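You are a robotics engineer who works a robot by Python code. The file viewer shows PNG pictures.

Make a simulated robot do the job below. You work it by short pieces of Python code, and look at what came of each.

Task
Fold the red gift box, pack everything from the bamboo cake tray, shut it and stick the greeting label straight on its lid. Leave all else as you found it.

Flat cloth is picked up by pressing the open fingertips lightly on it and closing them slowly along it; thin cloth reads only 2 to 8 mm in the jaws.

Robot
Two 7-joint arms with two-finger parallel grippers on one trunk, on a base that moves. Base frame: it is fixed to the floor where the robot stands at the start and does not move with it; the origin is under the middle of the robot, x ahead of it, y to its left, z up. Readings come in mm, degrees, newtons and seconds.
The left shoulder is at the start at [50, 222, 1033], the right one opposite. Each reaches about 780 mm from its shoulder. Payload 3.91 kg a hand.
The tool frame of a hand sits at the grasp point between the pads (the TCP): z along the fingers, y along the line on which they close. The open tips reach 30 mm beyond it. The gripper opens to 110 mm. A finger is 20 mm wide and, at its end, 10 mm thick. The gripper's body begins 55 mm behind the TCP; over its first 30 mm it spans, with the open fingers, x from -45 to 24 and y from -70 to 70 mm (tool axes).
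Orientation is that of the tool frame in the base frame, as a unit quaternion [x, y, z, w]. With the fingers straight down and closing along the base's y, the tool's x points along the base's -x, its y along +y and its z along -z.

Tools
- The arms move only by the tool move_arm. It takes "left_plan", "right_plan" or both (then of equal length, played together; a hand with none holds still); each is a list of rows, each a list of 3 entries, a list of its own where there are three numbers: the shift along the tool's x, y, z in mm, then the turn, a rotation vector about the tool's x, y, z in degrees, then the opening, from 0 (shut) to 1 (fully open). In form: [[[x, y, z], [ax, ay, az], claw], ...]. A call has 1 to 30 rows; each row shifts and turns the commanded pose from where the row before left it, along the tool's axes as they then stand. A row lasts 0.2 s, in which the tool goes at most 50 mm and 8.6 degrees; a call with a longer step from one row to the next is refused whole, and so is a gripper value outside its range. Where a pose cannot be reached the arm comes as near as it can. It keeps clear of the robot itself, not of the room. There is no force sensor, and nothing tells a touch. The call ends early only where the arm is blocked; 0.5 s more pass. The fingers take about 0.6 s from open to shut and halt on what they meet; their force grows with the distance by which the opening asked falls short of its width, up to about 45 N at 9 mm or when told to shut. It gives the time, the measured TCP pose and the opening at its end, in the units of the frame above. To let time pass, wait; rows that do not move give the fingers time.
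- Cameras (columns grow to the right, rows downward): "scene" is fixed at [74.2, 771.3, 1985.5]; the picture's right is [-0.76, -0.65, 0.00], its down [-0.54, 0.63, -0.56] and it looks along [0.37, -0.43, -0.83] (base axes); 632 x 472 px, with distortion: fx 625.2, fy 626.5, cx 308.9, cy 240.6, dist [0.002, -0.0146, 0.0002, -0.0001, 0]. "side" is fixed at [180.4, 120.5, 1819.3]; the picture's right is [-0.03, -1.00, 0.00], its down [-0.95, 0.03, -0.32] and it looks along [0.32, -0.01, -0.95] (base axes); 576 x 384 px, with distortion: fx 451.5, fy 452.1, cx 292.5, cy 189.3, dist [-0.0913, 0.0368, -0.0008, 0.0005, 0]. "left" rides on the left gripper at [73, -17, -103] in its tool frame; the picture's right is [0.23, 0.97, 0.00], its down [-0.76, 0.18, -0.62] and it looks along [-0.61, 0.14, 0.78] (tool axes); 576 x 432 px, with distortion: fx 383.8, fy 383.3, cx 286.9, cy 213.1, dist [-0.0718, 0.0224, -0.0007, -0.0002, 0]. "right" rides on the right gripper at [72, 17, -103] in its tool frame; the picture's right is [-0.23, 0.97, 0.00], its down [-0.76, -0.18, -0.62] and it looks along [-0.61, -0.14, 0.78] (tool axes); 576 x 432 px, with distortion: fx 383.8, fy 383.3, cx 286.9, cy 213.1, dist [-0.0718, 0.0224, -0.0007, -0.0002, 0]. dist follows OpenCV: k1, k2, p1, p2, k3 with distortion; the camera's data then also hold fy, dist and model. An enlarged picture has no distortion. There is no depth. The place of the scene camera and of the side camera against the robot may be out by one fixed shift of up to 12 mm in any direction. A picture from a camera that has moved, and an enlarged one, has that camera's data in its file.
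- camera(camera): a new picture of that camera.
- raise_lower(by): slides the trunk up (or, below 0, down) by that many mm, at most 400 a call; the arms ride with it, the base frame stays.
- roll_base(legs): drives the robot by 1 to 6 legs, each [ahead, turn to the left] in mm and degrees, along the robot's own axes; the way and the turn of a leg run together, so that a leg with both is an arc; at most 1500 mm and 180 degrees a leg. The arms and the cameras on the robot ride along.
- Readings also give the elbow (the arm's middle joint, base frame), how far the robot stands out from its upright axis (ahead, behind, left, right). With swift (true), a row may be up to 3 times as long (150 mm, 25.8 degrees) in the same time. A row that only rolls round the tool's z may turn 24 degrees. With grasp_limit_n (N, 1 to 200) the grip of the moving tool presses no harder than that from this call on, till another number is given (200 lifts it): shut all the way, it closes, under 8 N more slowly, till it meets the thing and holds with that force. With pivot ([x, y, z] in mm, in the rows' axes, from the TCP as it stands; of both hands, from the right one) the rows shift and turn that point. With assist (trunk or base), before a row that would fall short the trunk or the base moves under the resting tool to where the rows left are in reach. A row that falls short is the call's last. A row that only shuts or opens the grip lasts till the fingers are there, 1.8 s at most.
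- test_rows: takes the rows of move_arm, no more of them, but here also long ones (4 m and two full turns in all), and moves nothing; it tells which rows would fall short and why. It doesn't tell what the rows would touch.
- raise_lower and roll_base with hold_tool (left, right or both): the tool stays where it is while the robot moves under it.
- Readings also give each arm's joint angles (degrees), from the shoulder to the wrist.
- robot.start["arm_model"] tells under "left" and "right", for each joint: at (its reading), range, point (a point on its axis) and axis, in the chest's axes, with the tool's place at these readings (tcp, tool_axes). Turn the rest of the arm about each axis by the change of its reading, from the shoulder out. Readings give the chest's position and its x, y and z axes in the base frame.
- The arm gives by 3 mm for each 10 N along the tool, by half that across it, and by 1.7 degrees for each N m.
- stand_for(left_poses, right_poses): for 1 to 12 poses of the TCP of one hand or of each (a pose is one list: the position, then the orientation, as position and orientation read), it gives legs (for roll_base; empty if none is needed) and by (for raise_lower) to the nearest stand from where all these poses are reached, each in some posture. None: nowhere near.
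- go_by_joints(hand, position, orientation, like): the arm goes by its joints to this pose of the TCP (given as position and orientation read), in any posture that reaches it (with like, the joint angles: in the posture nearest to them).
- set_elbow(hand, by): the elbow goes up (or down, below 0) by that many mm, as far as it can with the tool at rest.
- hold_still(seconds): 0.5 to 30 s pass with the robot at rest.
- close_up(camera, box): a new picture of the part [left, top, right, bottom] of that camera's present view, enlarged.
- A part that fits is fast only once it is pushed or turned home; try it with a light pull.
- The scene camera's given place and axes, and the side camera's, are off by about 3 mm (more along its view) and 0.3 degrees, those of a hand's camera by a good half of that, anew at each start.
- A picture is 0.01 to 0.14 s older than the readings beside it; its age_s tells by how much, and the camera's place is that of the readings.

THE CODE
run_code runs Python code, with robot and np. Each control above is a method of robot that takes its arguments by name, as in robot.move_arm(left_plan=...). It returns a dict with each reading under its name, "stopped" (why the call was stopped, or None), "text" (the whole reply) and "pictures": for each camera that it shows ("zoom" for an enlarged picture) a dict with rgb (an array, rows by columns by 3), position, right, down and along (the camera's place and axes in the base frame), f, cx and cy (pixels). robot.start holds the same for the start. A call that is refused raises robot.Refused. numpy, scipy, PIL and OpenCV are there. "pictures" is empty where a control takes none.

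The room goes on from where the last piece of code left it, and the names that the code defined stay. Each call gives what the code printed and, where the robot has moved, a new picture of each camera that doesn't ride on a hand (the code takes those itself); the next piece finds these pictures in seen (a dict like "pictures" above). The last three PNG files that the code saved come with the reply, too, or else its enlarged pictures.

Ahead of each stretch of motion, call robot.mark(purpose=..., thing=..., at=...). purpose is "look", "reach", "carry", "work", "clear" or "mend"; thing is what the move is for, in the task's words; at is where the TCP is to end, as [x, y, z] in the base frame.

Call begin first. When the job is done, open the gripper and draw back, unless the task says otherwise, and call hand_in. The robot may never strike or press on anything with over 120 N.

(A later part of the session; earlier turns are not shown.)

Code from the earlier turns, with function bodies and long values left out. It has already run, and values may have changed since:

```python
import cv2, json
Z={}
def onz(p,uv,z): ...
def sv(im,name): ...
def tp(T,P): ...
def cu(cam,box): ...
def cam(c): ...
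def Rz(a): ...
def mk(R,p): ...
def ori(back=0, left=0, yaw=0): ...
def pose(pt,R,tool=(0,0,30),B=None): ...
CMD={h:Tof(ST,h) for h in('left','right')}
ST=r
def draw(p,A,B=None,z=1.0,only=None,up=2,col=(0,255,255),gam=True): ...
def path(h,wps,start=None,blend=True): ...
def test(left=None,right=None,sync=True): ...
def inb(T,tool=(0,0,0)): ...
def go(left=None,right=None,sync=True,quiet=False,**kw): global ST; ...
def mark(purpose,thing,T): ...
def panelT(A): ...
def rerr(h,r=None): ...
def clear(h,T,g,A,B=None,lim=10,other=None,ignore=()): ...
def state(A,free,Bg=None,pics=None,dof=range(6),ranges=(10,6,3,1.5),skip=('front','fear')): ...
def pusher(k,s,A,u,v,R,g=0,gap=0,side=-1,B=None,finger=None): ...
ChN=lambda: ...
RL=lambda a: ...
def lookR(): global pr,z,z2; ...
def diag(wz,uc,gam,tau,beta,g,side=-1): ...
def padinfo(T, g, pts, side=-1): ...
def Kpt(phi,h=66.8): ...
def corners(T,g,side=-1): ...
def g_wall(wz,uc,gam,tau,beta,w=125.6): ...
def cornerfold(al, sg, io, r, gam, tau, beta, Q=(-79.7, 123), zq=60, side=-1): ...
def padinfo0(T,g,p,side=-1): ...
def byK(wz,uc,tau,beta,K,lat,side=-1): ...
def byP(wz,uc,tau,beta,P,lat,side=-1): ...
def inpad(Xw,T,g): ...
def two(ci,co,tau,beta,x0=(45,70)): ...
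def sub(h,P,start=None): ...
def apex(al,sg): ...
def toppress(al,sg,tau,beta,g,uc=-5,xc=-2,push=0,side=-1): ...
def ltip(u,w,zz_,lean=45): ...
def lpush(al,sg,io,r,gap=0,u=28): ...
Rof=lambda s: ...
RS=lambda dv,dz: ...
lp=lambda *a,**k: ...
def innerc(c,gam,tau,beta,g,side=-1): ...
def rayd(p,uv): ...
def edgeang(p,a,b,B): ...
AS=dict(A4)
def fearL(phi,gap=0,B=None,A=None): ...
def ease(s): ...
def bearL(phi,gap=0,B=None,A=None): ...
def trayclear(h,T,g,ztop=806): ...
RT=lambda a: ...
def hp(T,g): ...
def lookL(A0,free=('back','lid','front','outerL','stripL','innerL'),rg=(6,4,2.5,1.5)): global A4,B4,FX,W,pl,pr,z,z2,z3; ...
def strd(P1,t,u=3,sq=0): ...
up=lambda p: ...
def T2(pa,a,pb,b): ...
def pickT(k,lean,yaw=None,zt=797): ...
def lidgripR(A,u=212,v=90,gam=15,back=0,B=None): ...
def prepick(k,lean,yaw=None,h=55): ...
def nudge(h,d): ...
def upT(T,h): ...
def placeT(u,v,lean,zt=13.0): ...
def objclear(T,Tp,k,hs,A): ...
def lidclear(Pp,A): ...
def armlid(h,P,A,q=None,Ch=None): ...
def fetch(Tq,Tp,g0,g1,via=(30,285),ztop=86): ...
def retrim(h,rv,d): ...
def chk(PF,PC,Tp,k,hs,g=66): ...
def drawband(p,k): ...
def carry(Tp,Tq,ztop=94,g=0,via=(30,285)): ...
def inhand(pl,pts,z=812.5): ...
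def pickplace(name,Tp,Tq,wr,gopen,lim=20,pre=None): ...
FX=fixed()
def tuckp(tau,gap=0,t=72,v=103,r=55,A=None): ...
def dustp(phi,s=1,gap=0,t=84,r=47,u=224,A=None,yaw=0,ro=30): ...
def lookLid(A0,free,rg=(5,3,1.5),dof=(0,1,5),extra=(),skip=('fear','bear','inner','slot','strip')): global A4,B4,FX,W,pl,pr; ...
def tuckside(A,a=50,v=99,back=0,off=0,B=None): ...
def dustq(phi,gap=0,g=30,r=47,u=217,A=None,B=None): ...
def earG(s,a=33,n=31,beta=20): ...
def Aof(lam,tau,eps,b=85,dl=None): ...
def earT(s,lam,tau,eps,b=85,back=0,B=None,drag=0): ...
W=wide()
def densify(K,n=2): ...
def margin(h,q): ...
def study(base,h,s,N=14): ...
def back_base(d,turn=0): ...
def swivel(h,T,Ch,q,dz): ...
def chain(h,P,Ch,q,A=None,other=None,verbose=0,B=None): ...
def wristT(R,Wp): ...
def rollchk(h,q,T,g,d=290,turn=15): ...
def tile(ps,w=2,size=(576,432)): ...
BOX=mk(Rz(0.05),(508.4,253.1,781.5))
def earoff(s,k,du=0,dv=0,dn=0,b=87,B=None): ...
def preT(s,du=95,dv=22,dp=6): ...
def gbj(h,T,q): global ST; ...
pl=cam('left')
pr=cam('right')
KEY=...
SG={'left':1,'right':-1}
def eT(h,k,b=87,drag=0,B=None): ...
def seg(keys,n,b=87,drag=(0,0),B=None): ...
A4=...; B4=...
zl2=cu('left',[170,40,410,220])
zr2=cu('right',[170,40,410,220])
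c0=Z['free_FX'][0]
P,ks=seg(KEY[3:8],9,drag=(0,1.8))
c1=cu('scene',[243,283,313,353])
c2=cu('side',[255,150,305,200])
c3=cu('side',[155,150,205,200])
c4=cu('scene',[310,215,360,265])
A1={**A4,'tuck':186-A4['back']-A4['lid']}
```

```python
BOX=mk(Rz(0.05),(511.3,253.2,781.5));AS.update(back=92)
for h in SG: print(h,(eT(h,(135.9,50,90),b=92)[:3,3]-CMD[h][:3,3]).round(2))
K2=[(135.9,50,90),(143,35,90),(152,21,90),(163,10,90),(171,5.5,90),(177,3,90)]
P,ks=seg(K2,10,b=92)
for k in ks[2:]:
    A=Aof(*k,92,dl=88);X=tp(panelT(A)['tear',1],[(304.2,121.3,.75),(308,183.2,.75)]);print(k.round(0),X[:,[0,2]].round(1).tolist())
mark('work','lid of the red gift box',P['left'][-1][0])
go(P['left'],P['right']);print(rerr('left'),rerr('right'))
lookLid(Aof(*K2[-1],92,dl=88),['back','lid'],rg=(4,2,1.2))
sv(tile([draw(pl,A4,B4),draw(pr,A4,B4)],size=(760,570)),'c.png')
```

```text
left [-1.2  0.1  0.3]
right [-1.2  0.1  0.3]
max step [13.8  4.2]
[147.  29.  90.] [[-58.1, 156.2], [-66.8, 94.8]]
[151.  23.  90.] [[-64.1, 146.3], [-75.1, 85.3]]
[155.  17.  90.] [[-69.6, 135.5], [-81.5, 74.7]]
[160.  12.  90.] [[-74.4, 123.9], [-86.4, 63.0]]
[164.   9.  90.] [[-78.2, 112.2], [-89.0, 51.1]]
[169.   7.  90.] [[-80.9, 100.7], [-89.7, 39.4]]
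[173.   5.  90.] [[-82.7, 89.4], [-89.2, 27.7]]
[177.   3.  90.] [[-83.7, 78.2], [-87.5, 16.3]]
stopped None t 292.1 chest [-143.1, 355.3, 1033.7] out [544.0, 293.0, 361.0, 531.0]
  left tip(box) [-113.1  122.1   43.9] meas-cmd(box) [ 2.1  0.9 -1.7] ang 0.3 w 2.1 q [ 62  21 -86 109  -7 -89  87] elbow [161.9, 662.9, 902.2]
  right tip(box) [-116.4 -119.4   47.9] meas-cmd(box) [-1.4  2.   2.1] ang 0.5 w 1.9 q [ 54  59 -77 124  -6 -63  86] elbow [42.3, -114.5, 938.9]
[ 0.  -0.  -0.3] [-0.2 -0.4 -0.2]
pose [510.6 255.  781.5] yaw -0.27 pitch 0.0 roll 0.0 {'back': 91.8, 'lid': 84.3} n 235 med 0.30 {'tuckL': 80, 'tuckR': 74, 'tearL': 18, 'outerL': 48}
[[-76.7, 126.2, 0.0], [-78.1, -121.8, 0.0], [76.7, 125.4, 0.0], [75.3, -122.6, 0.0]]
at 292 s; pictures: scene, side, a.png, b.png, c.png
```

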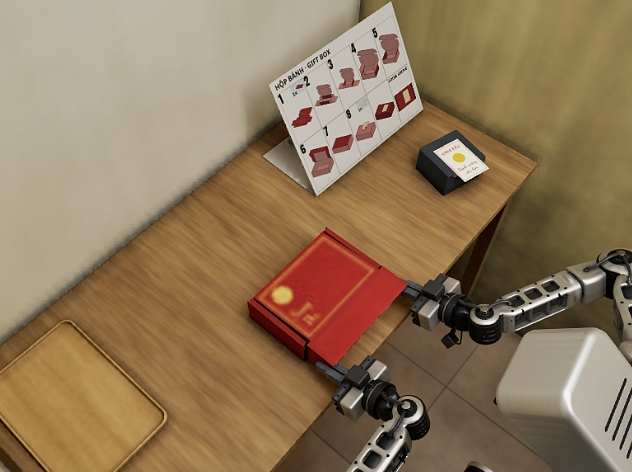

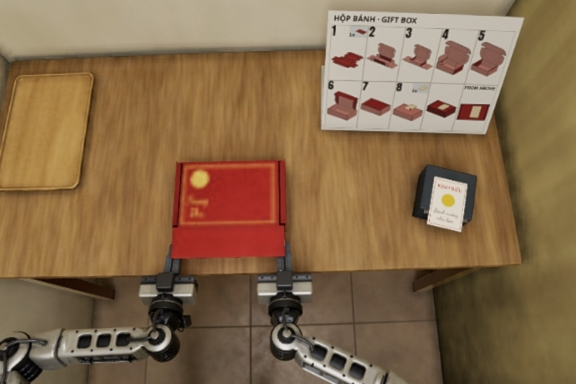

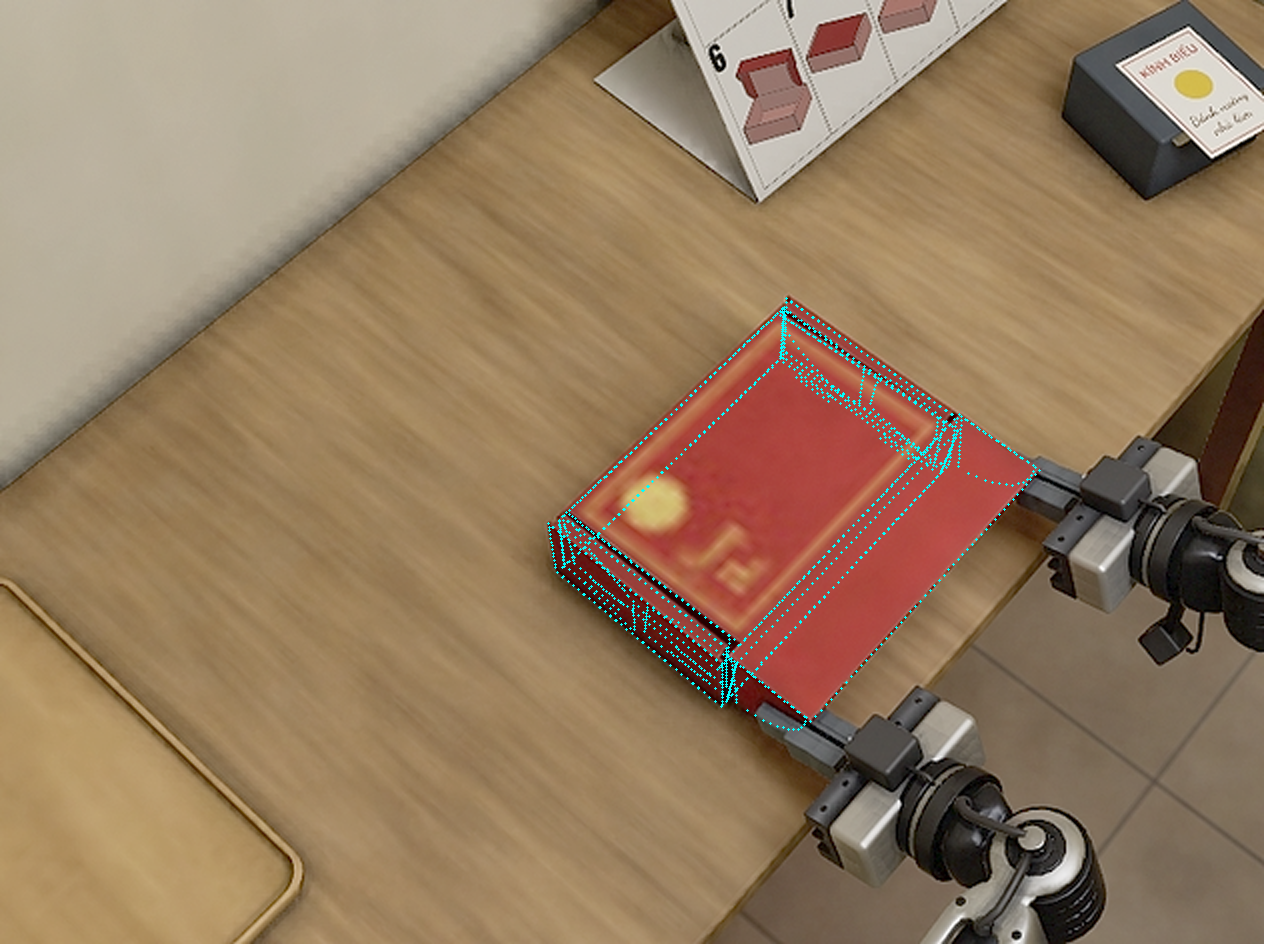

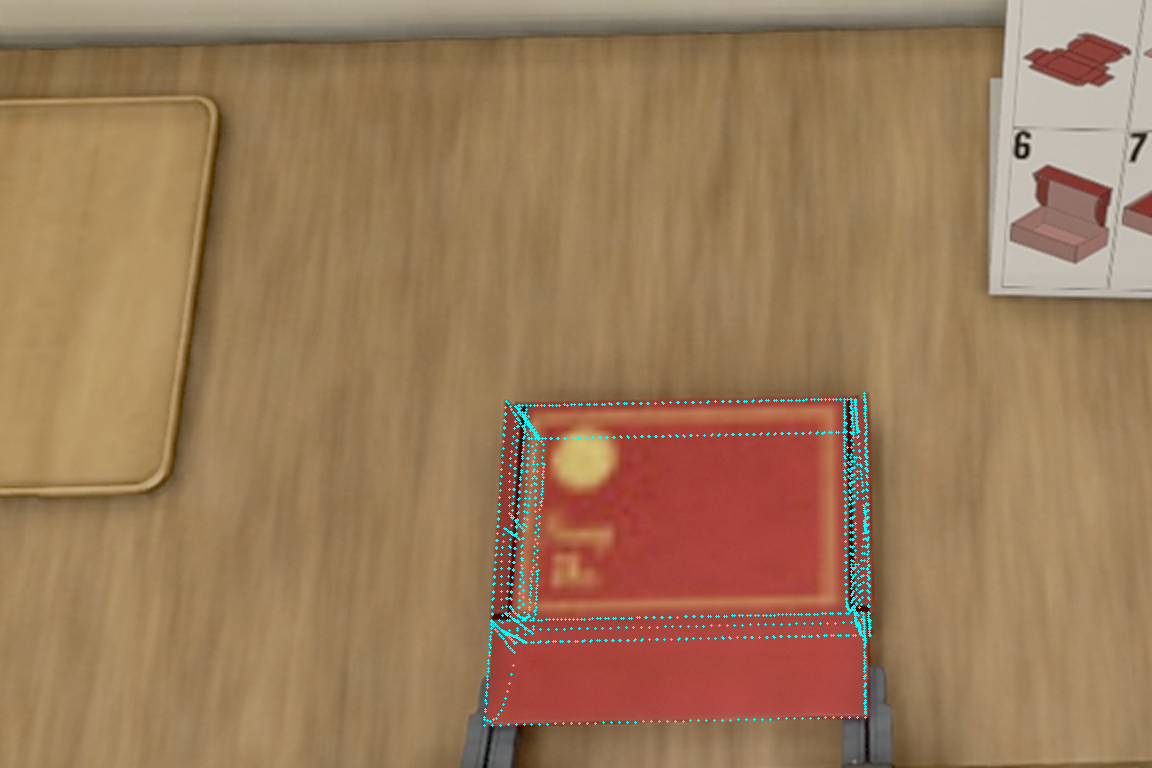

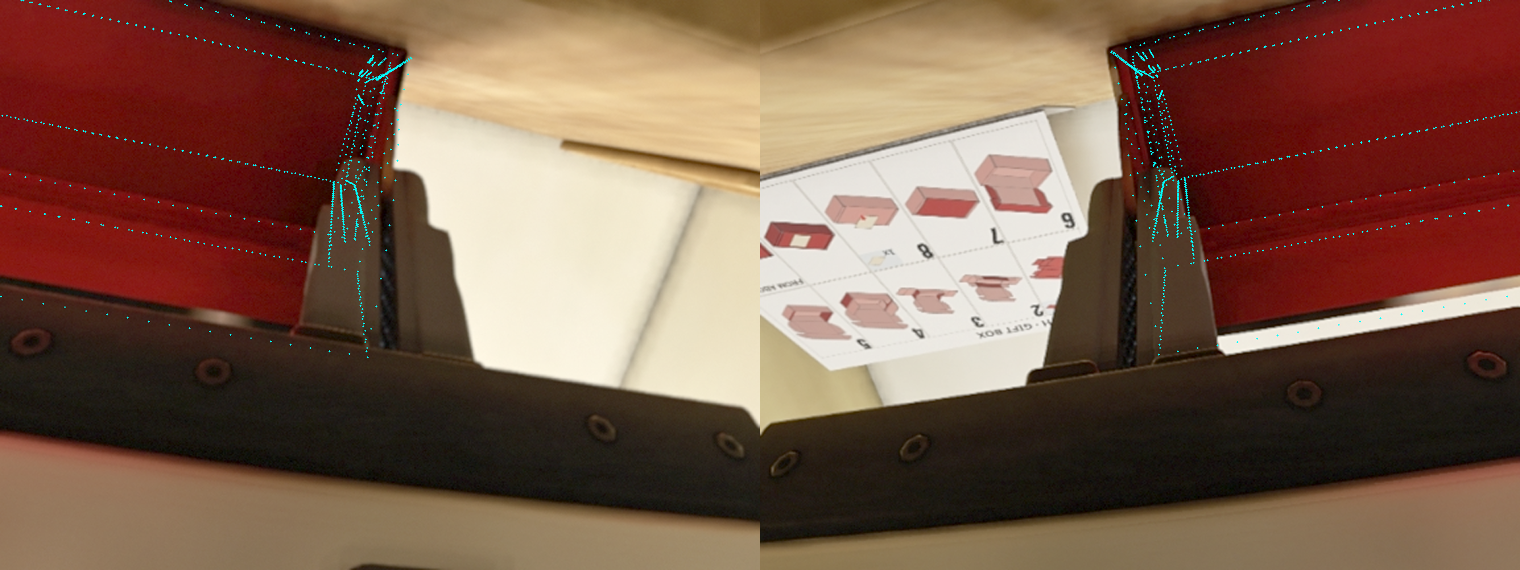

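```python
zl3=cu('left',[225,20,365,125]);zr3=cu('right',[215,20,355,125])
def gam(p,g=0.42,k=1.15): return cv2.resize(np.clip(255*k*(p['rgb']/255.)**g,0,255).astype(np.uint8),None,fx=2,fy=2,interpolation=cv2.INTER_CUBIC)
sv(gam(zl3),'a.png');sv(gam(zr3),'b.png')
c1=cu('scene',[290,325,335,370]);c2=cu('side',[265,205,300,240]);c3=cu('side',[160,210,195,245])
sv(tile([c1,c2,c3],w=3,size=(500,480)),'c.png')
```

```text
at 292 s; pictures: a.png, b.png, c.png
```

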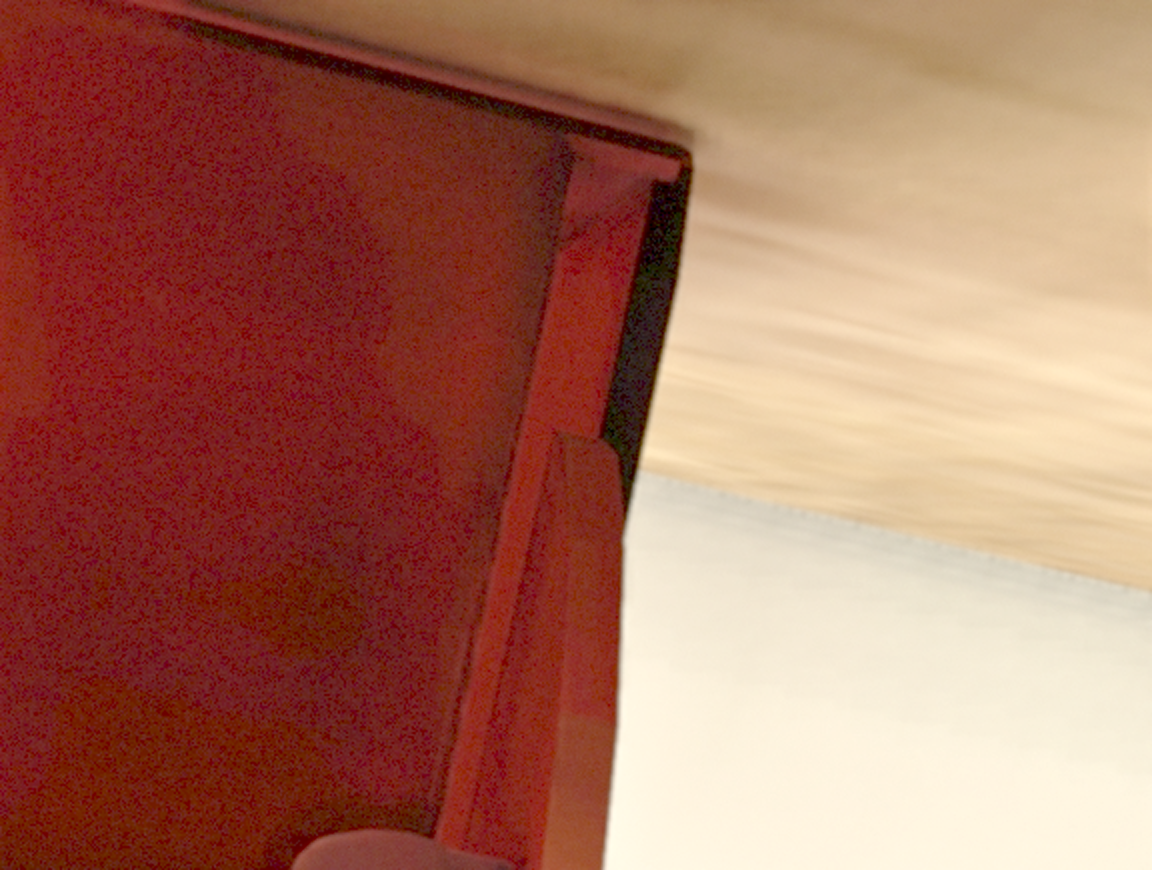

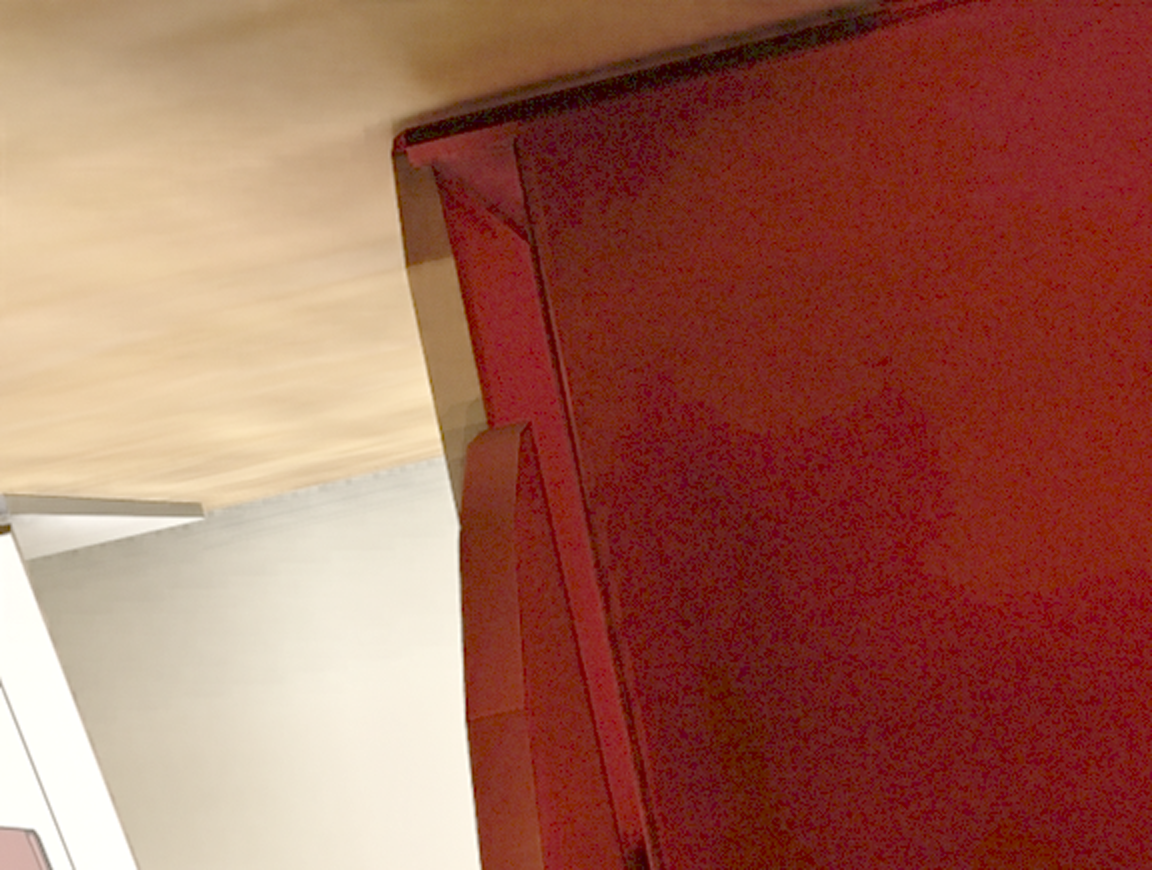

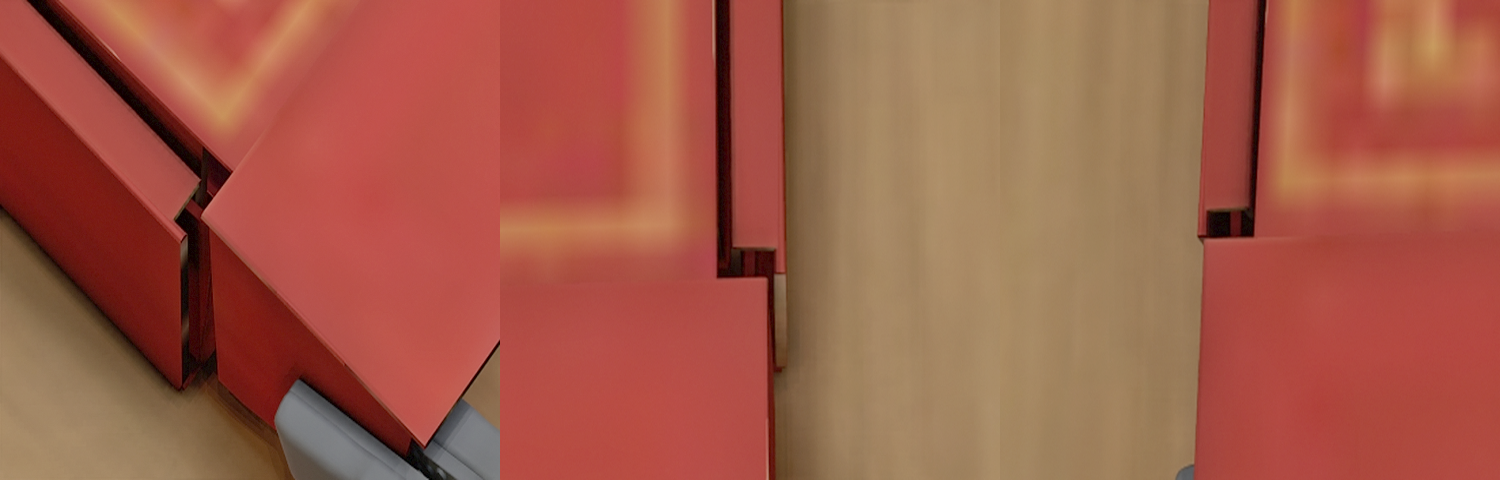

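```python
P,ks=seg([(177,3,90),(178.6,4,90.1),(179.3,8,90.2),(179.4,14,90.2)],4,b=92)
mark('work','ears of the red gift box lid',P['left'][-1][0])
go(P['left'],P['right']);print(rerr('left'),rerr('right'))
zl3=cu('left',[225,40,365,145]);zr3=cu('right',[215,40,355,145])
sv(tile([gam(zl3),gam(zr3)],size=(760,570)),'a.png')
c1=cu('scene',[290,325,335,370]);c2=cu('side',[265,205,300,240]);c3=cu('side',[160,210,195,245])
sv(tile([c1,c2,c3],w=3,size=(500,480)),'c.png')
```

```text
max step [7.5 3.6]
stopped None t 293.6 chest [-142.9, 356.2, 1033.2] out [550.0, 293.0, 356.0, 523.0]
  left tip(box) [-105.2  121.5   31.2] meas-cmd(box) [ 2.1  0.3 -1. ] ang 0.3 w 2.1 q [ 58  20 -94 103 -26 -86  96] elbow [152.4, 656.8, 882.5]
  right tip(box) [-109.4 -120.5   33.8] meas-cmd(box) [-2.1  0.7  1.3] ang 0.5 w 1.9 q [ 44  56 -77 117 -33 -60 100] elbow [32.3, -103.8, 908.0]
[ 0.3 -0.1 -0.1] [ 0.  -0.4 -0.2]
at 294 s; pictures: scene, side, a.png, c.png
```

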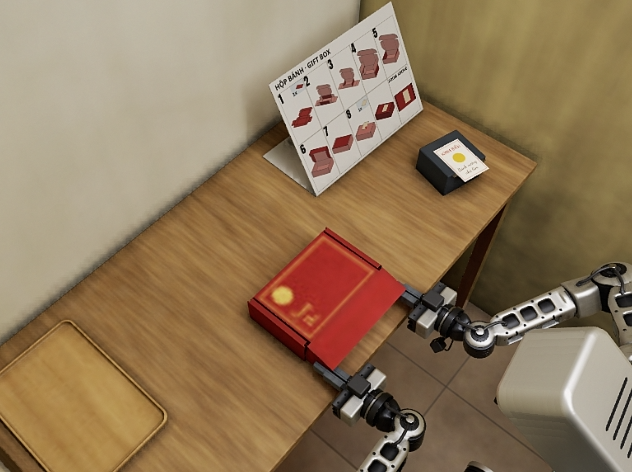

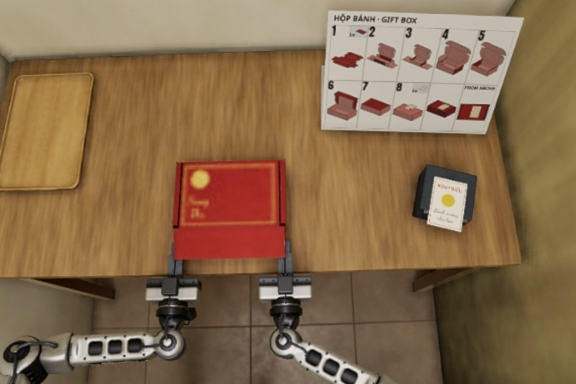

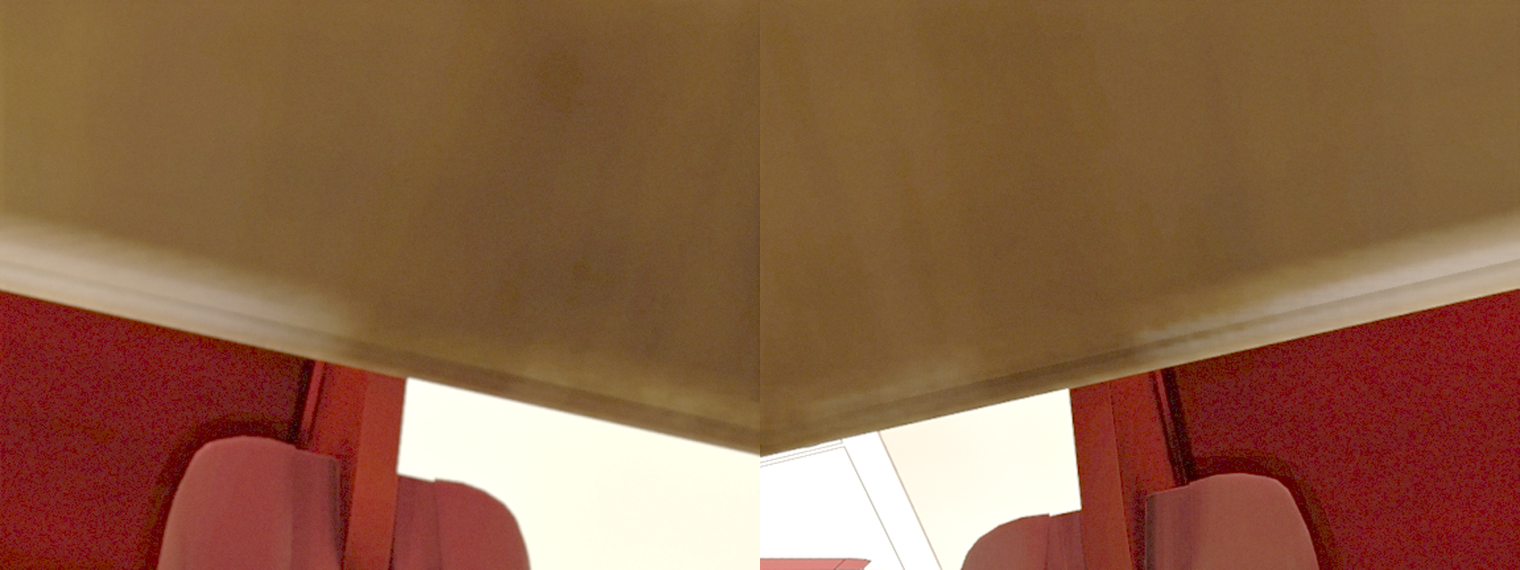

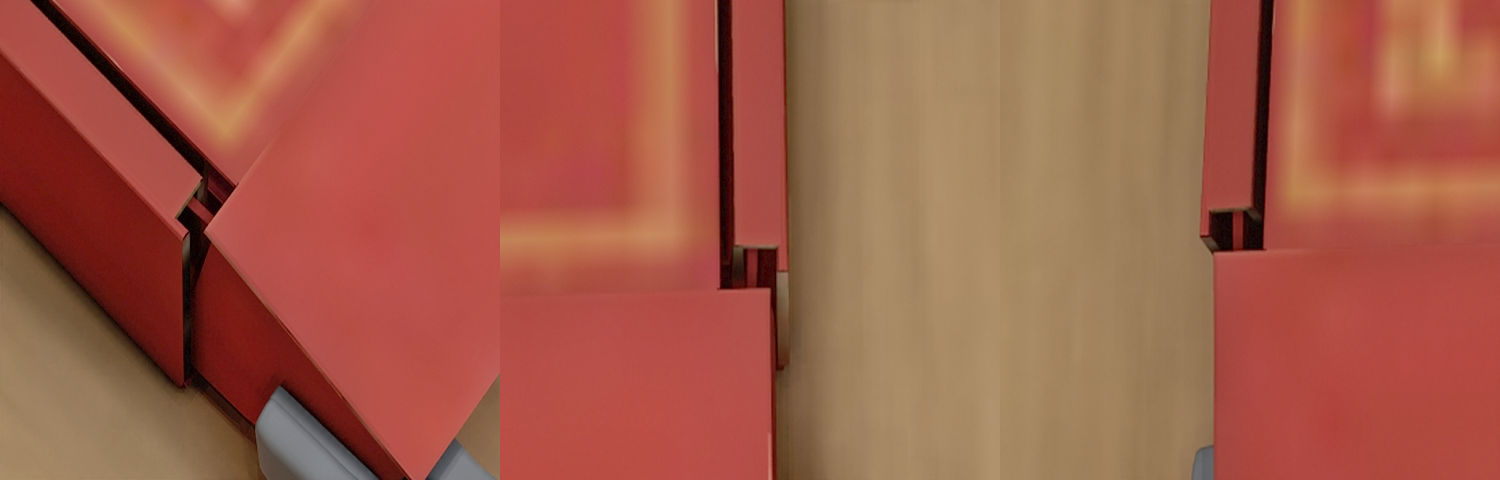

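```python
P,ks=seg([(179.4,14,90.2),(179.5,20,90.1),(179.5,26,90)],3,b=92)
ok=True
for h in SG:
    c=clear(h,P[h][-1][0],2,Aof(179.5,26,90,92),lim=30,ignore=[('tip','tear'),('fin','tear'),('','tuck')]);print(h,c);ok&=min(c.values())>5
    chain(h,P[h],ChN(),np.array(ST[h+'_joint angles']),A={**AS,'lid':-90})
t=test(P['left'],P['right']);print(t)
if ok and 'every row' in t:
    go(P['left'],P['right']);print(rerr('left'),rerr('right'))
    c1=cu('scene',[290,325,335,370]);c2=cu('side',[265,205,300,240]);c3=cu('side',[160,210,195,245])
    sv(tile([c1,c2,c3],w=3,size=(500,480)),'c.png')
    lookLid(Aof(179.5,26,90,92,dl=88),['back','lid'],rg=(4,2,1.2),skip=('fear','bear','inner','slot','strip','front'))
```

```text
max step [4.7 4. ]
left {'tip+1>table': 14.9, 'fin+1>table': 10.1, 'tip-1>table': 14.9, 'fin-1>table': 10.1, 'rail>table': 5.9, 'house>table': 21.0, 'tip+1>baseL': 26.6, 'tip-1>baseL': 26.6, 'tip+1>frontL': 18.6, 'tip-1>frontL': 18.0, 'tip+1>fearL': 19.1, 'tip-1>fearL': 18.8, 'tip+1>outerL': 19.7, 'tip-1>outerL': 19.9, 'tip+1>innerL': 27.7, 'tip-1>innerL': 26.3}
left 3 rows end [ 56  18 -99  94 -41 -86 105] marg 29 j6min 86 step 5 armlid 352 elbow [149. 647. 871.] {'tip+1>table': (14.9, 2), 'fin+1>table': (10.1, 2), 'tip-1>table': (14.9, 2), 'fin-1>table': (10.1, 2), 'rail>table': (5.9, 2), 'tip-1>frontL': (18.0, 2), 'tip+1>frontL': (18.3, 2), 'tip+1>fearL': (18.9, 2), 'tip-1>fearL': (18.8, 2), 'house>table': (21.0, 2), 'tip+1>outerL': (19.7, 2), 'tip-1>outerL': (19.8, 2)}
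right {'tip+1>table': 15.0, 'fin+1>table': 10.1, 'tip-1>table': 15.0, 'fin-1>table': 10.1, 'rail>table': 5.6, 'house>table': 20.8, 'tip+1>baseR': 26.6, 'tip-1>baseR': 26.6, 'tip+1>frontR': 17.9, 'tip-1>frontR': 18.5, 'tip+1>fearR': 18.7, 'tip-1>fearR': 19.0, 'tip+1>outerR': 19.9, 'tip-1>outerR': 19.7, 'tip+1>innerR': 26.2, 'tip-1>innerR': 27.2}
right 3 rows end [ 40  52 -78 108 -54 -61 113] marg 30 j6min 60 step 7 armlid 352 elbow [ 34. -90. 883.] {'tip+1>table': (15.0, 2), 'fin+1>table': (10.1, 2), 'tip-1>table': (15.0, 2), 'fin-1>table': (10.1, 2), 'rail>table': (5.6, 2), 'tip+1>frontR': (17.9, 2), 'tip-1>frontR': (18.3, 2), 'tip+1>fearR': (18.7, 2), 'tip-1>fearR': (18.8, 2), 'house>table': (20.8, 2), 'tip+1>outerR': (19.8, 2), 'tip-1>outerR': (19.7, 2)}
3 rows: every row is in reach
stopped None t 294.9 chest [-142.9, 356.1, 1033.1] out [558.0, 293.0, 351.0, 510.0]
  left tip(box) [-98.1 120.4  27.5] meas-cmd(box) [ 0.7 -0.9  0.1] ang 0.1 w 2.1 q [ 56  17 -98  94 -42 -85 105] elbow [147.2, 646.5, 869.0]
  right tip(box) [-100.2 -121.7   29.1] meas-cmd(box) [-1.4 -0.3  1.3] ang 0.4 w 1.9 q [ 39  52 -77 107 -55 -61 113] elbow [34.6, -90.2, 882.4]
[0.1 0.1 0. ] [ 0.1 -0.4 -0.1]
pose [507.9 257.  781.5] yaw -0.01 pitch 0.0 roll 0.0 {'back': 89.3, 'lid': 89.0} n 221 med 0.24 {'dustL': 1, 'tuckL': 79, 'tuckR': 77, 'outerL': 39, 'outerR': 2, 'slot1R': 12, 'slot2R': 10}
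[[-79.9, 127.9, 0.0], [-80.2, -120.1, 0.0], [73.5, 127.7, 0.0], [73.2, -120.3, 0.0]]
at 295 s; pictures: scene, side, c.png, a.png, b.png
```

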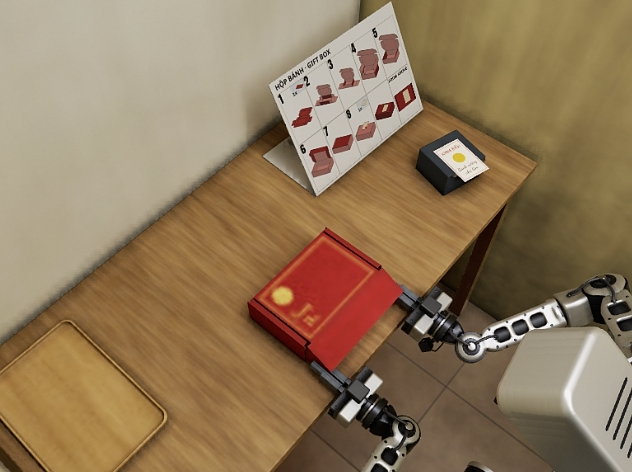

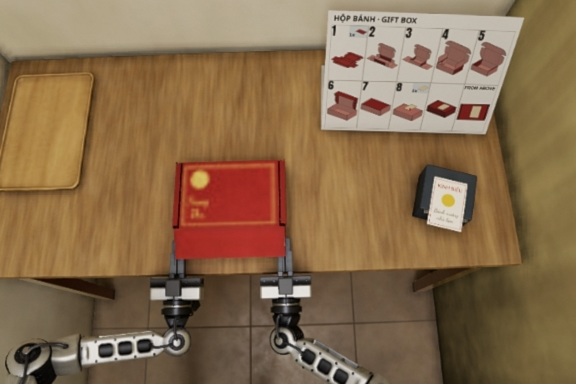

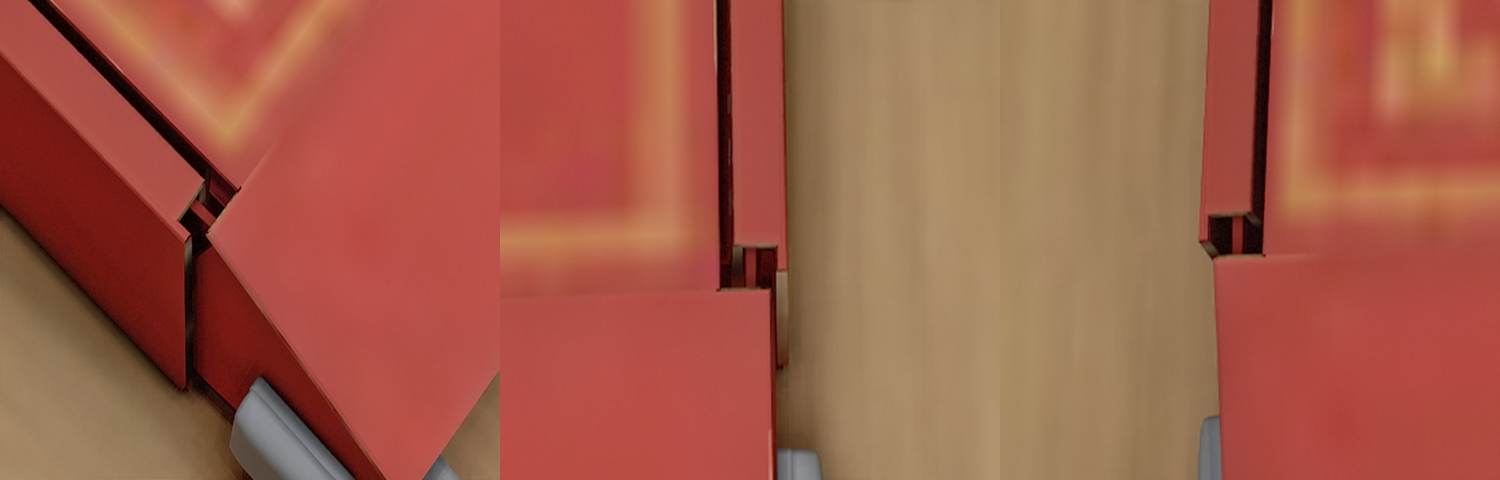

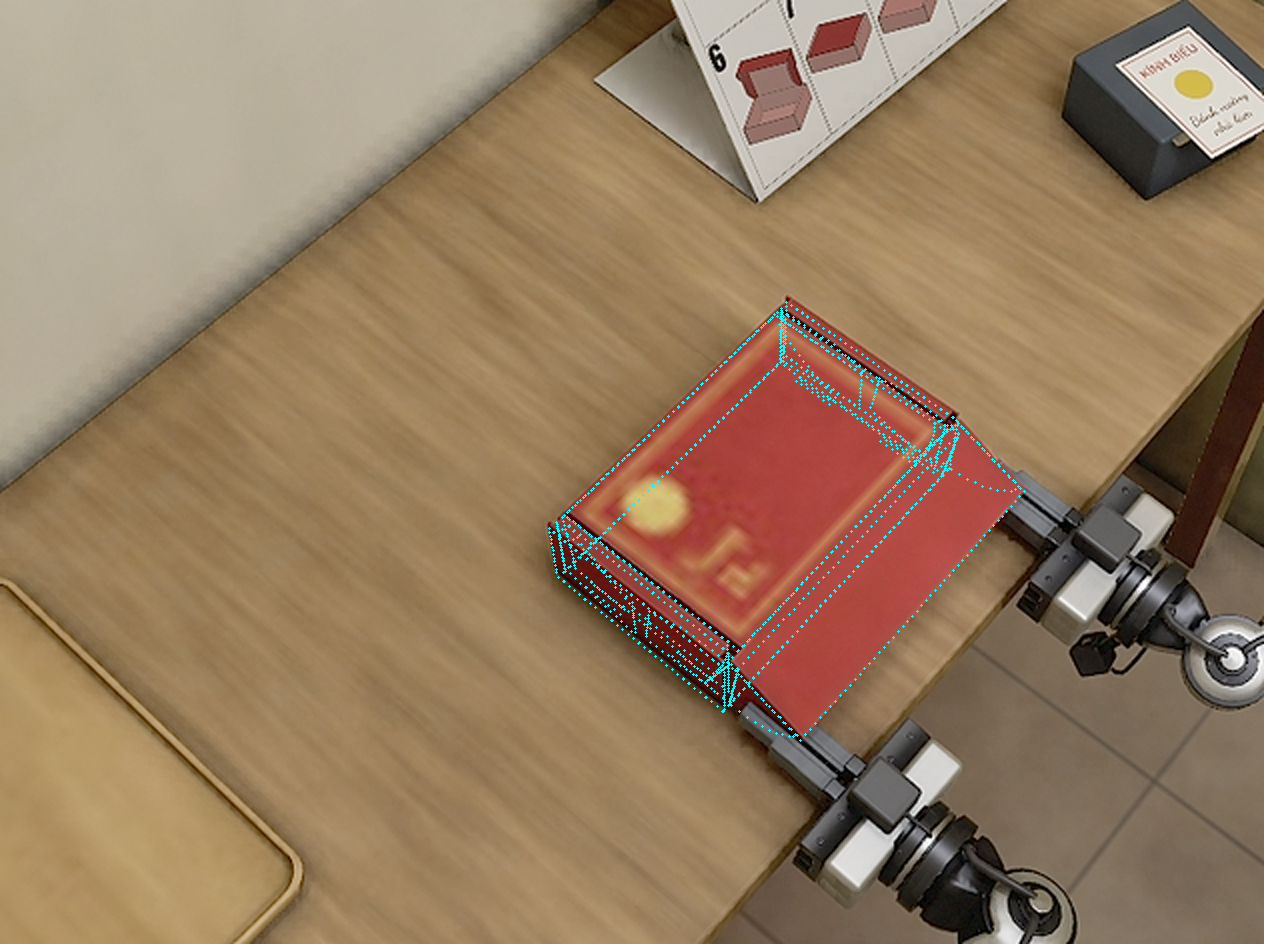

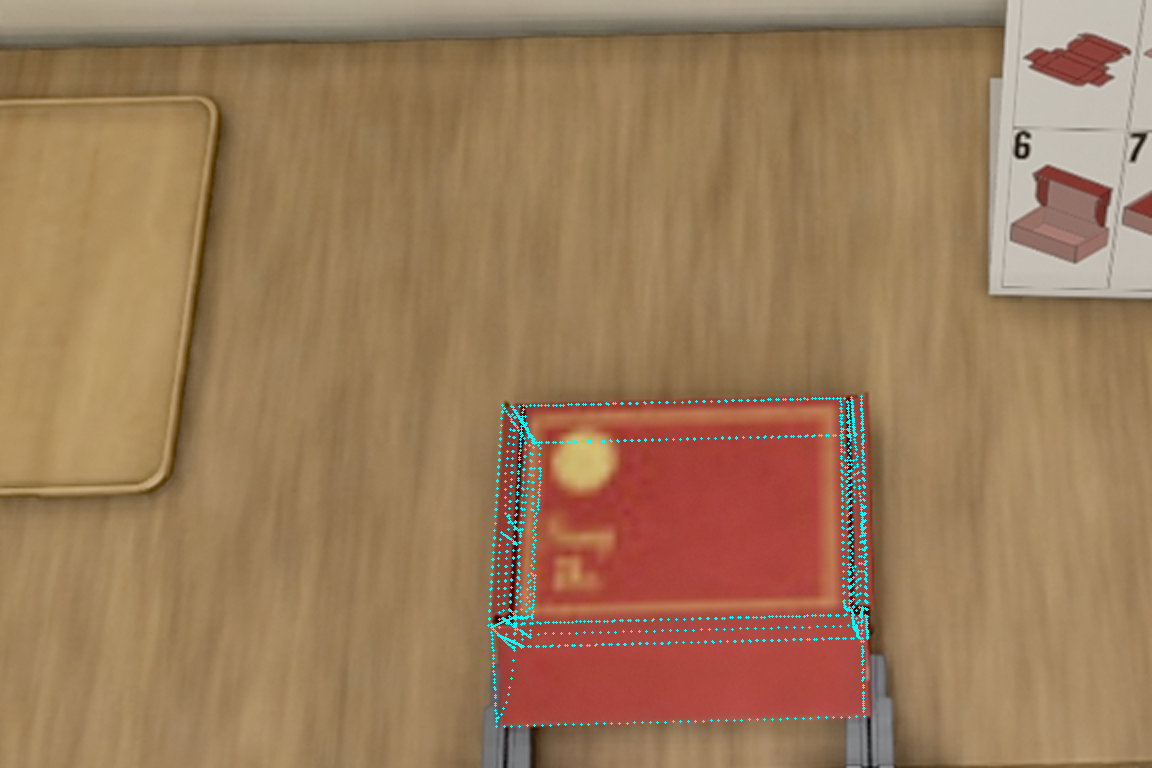

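```python
def px(p,x,y,size): return np.array([(x+.5)*p['rgb'].shape[1]/size[0]-.5,(y+.5)*p['rgb'].shape[0]/size[1]-.5])
print(onz(c2,px(c2,286,270,(500,480)),852),onz(c3,px(c3,200,240,(500,480)),852))
print('model',tp(BOX,[(-78.2,-125.3,70.5),(-78.2,125.3,70.5)]))
BOX=mk(Rz(0.0),(510.4,253.6,781.5))
AC=Aof(179.5,26,90,92,dl=88)
RP=ori(35,0,-14)
TP=pusher('lid',1,AC,232,48,RP,gap=-2.5)
L0=CMD['left'];T1=mk(L0[:3,:3],L0[:3,3]+np.array([-56,6,3]))
T2_=pose((-128,105,92),ori(66,0,-6));T3=pose((-50,62,112),ori(40,0,-12));T4=pusher('lid',1,AC,232,48,RP,gap=14)
PL=[(L0,13)]+path('left',[(T1,13,24,14),(T2_,4,40,30),(T3,0,40,25),(T4,0,30,6),(TP,0,8)],start=(L0,13))
chain('left',PL,ChN(),np.array(ST['left_joint angles']),A=AC,other=('right',[(CMD['right'],2)]),verbose=3)
for T,g in PL[:8]: print(inb(T,(0,0,30)).round(),clear('left',T,g,AC,lim=9))
print(test(PL))
```

```text
[432.4 127.6 852. ] [432.4 379.3 852. ]
model [[433.2 127.8 852. ]
 [433.  378.4 852. ]]
      0 [ 56  18 -98  94 -42 -85 105] tip [412. 374. 809.] elbow [147. 648. 868.]
      3 [ 55  21 -99 108 -40 -93  98] tip [360. 378. 820.] elbow [140. 664. 865.]
      6 [ 63  21 -83 116  -3 -89  81] tip [381. 361. 864.] elbow [165. 666. 908.]
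      9 [ 74  13 -71  94  31 -85  62] tip [437. 329. 887.] elbow [194. 623. 958.]
      12 [ 80   0 -68  60  46 -77  42] tip [498. 302. 871.] elbow [203. 556. 989.]
left 15 rows end [ 79   0 -68  59  46 -76  42] marg 22 j6min 76 step 13 armlid 132 elbow [202. 555. 982.] {'tip+1>table': (14.9, 0), 'fin+1>table': (10.1, 0), 'tip-1>table': (14.9, 0), 'fin-1>table': (10.1, 0), 'rail>table': (5.9, 0), 'house>table': (21.0, 0), 'tip+1>frontL': (19.7, 0), 'tip-1>frontL': (17.2, 0), 'tip+1>tuckL': (2.4, 4), 'fin+1>tuckL': (10.0, 0), 'tip-1>tuckL': (0.9, 4), 'fin-1>tuckL': (7.9, 1), 'tip+1>fearL': (20.0, 0), 'tip-1>fearL': (18.1, 0), 'tip+1>tearL': (4.4, 4), 'fin+1>tearL': (5.2, 0), 'tip-1>tearL': (3.9, 1), 'fin-1>tearL': (6.3, 0), 'tip+1>outerL': (19.0, 0), 'tip-1>outerL': (21.0, 0), 'tip+1>lidL': (0.4, 14), 'tip-1>lidL': (0.4, 14), 'fin+1>lidL': (20.3, 14), 'fin-1>lidL': (20.3, 14)}
[-98. 121.  28.] {'rail>table': 5.9, 'fin-1>tuckL': 8.0, 'tip+1>tearL': 5.2, 'fin+1>tearL': 5.2, 'tip-1>tearL': 6.2, 'fin-1>tearL': 6.3}
[-120.  123.   29.] {'tip-1>tuckL': 4.7, 'fin-1>tuckL': 7.9, 'tip+1>tearL': 7.6, 'tip-1>tearL': 3.9}
[-142.  126.   30.] {'tip-1>tuckL': 1.3, 'tip-1>tearL': 4.8}
[-150.  124.   38.] {'tip-1>tuckL': 6.5}
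[-143.  119.   53.] {'tip+1>tuckL': 2.4, 'tip-1>tuckL': 0.9, 'tip+1>tearL': 4.4, 'tip-1>tearL': 8.0}
[-137.  113.   68.] {}
[-129.  107.   82.] {}
[-116.   99.   93.] {}
15 rows: every row is in reach
at 295 s; pictures: scene, side
```

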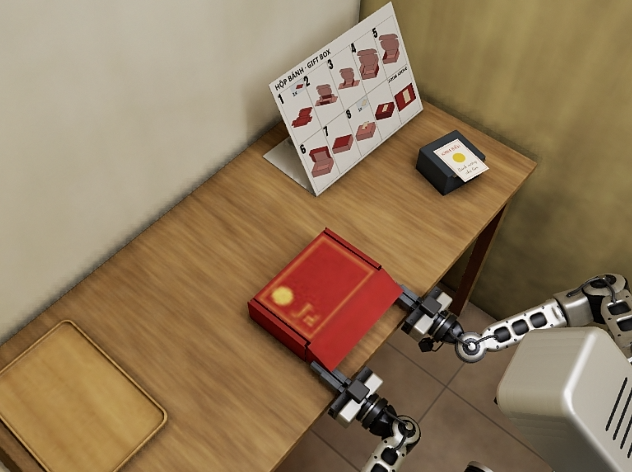

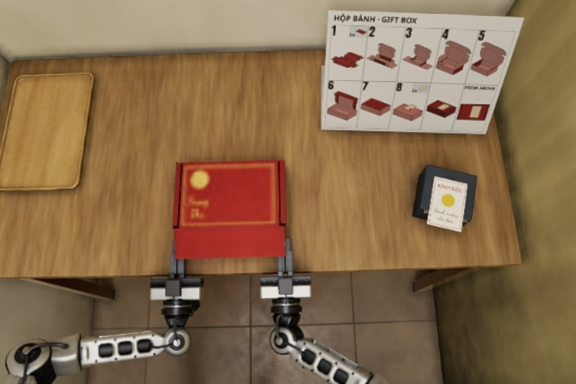

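```python
T1=mk(L0[:3,:3],L0[:3,3]+np.array([-68,2,0]))
T2_=pose((-150,108,86),ori(70,0,-6));T3=pose((-55,64,112),ori(41,0,-12))
PL=[(L0,13)]+path('left',[(T1,13,26,12),(T2_,4,40,30),(T3,0,40,25),(T4,0,30,6),(TP,0,7)],start=(L0,13))
chain('left',PL,ChN(),np.array(ST['left_joint angles']),A=AC,other=('right',[(CMD['right'],2)]))
cs=[clear('left',T,g,AC,lim=9) for T,g in PL[:8]];print(cs)
t=test(PL);print(t)
if 'every row' in t and min(min(c.values(),default=9) for c in cs)>3:
    mark('reach','lid of the red gift box',TP);go(PL);print(rerr('left'),rerr('right'))
    c1=cu('scene',[280,315,340,375]);c2=cu('side',[255,200,305,260]);pl=cam('left')
    sv(tile([c1,c2,pl],w=3,size=(500,480)),'c.png')
```

```text
left 15 rows end [ 78   0 -68  59  45 -76  42] marg 20 j6min 76 step 14 armlid 132 elbow [201. 555. 980.] {'tip+1>table': (14.9, 0), 'fin+1>table': (10.1, 0), 'tip-1>table': (14.9, 0), 'fin-1>table': (10.1, 0), 'rail>table': (5.9, 0), 'house>table': (21.0, 0), 'tip+1>frontL': (19.7, 0), 'tip-1>frontL': (17.2, 0), 'tip+1>tuckL': (8.9, 1), 'fin+1>tuckL': (10.0, 0), 'tip-1>tuckL': (5.7, 1), 'fin-1>tuckL': (8.0, 0), 'tip+1>fearL': (20.0, 0), 'tip-1>fearL': (18.1, 0), 'tip+1>tearL': (5.2, 0), 'fin+1>tearL': (5.2, 0), 'tip-1>tearL': (5.5, 1), 'fin-1>tearL': (6.3, 0), 'tip+1>outerL': (19.0, 0), 'tip-1>outerL': (21.0, 0), 'tip+1>lidL': (0.4, 14), 'tip-1>lidL': (0.4, 14), 'fin+1>lidL': (20.3, 14), 'fin-1>lidL': (20.3, 14)}
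[{'rail>table': 5.9, 'fin-1>tuckL': 8.0, 'tip+1>tearL': 5.2, 'fin+1>tearL': 5.2, 'tip-1>tearL': 6.2, 'fin-1>tearL': 6.3}, {'tip+1>tuckL': 8.9, 'tip-1>tuckL': 5.7, 'tip+1>tearL': 6.0, 'tip-1>tearL': 5.5}, {'tip-1>tuckL': 7.6}, {}, {}, {}, {}, {}]
15 rows: every row is in reach
stopped None t 298.4 chest [-144.2, 356.1, 1033.2] out [653.0, 293.0, 293.0, 510.0]
  left tip(box) [-12.   45.6  77.4] meas-cmd(box) [-0.3 -2.2  2.5] ang 0.5 w 0.1 q [ 78  -1 -67  59  44 -76  41] elbow [199.8, 554.4, 982.5]
  right tip(box) [ -98.7 -120.9   28.7] meas-cmd(box) [-1.  1.  1.] ang 0.3 w 1.9 q [ 39  52 -77 107 -55 -61 112] elbow [32.2, -88.0, 882.8]
[-0.2 -0.2 -0.4] [ 0.  -0.2 -0.2]
at 298 s; pictures: scene, side, c.png
```

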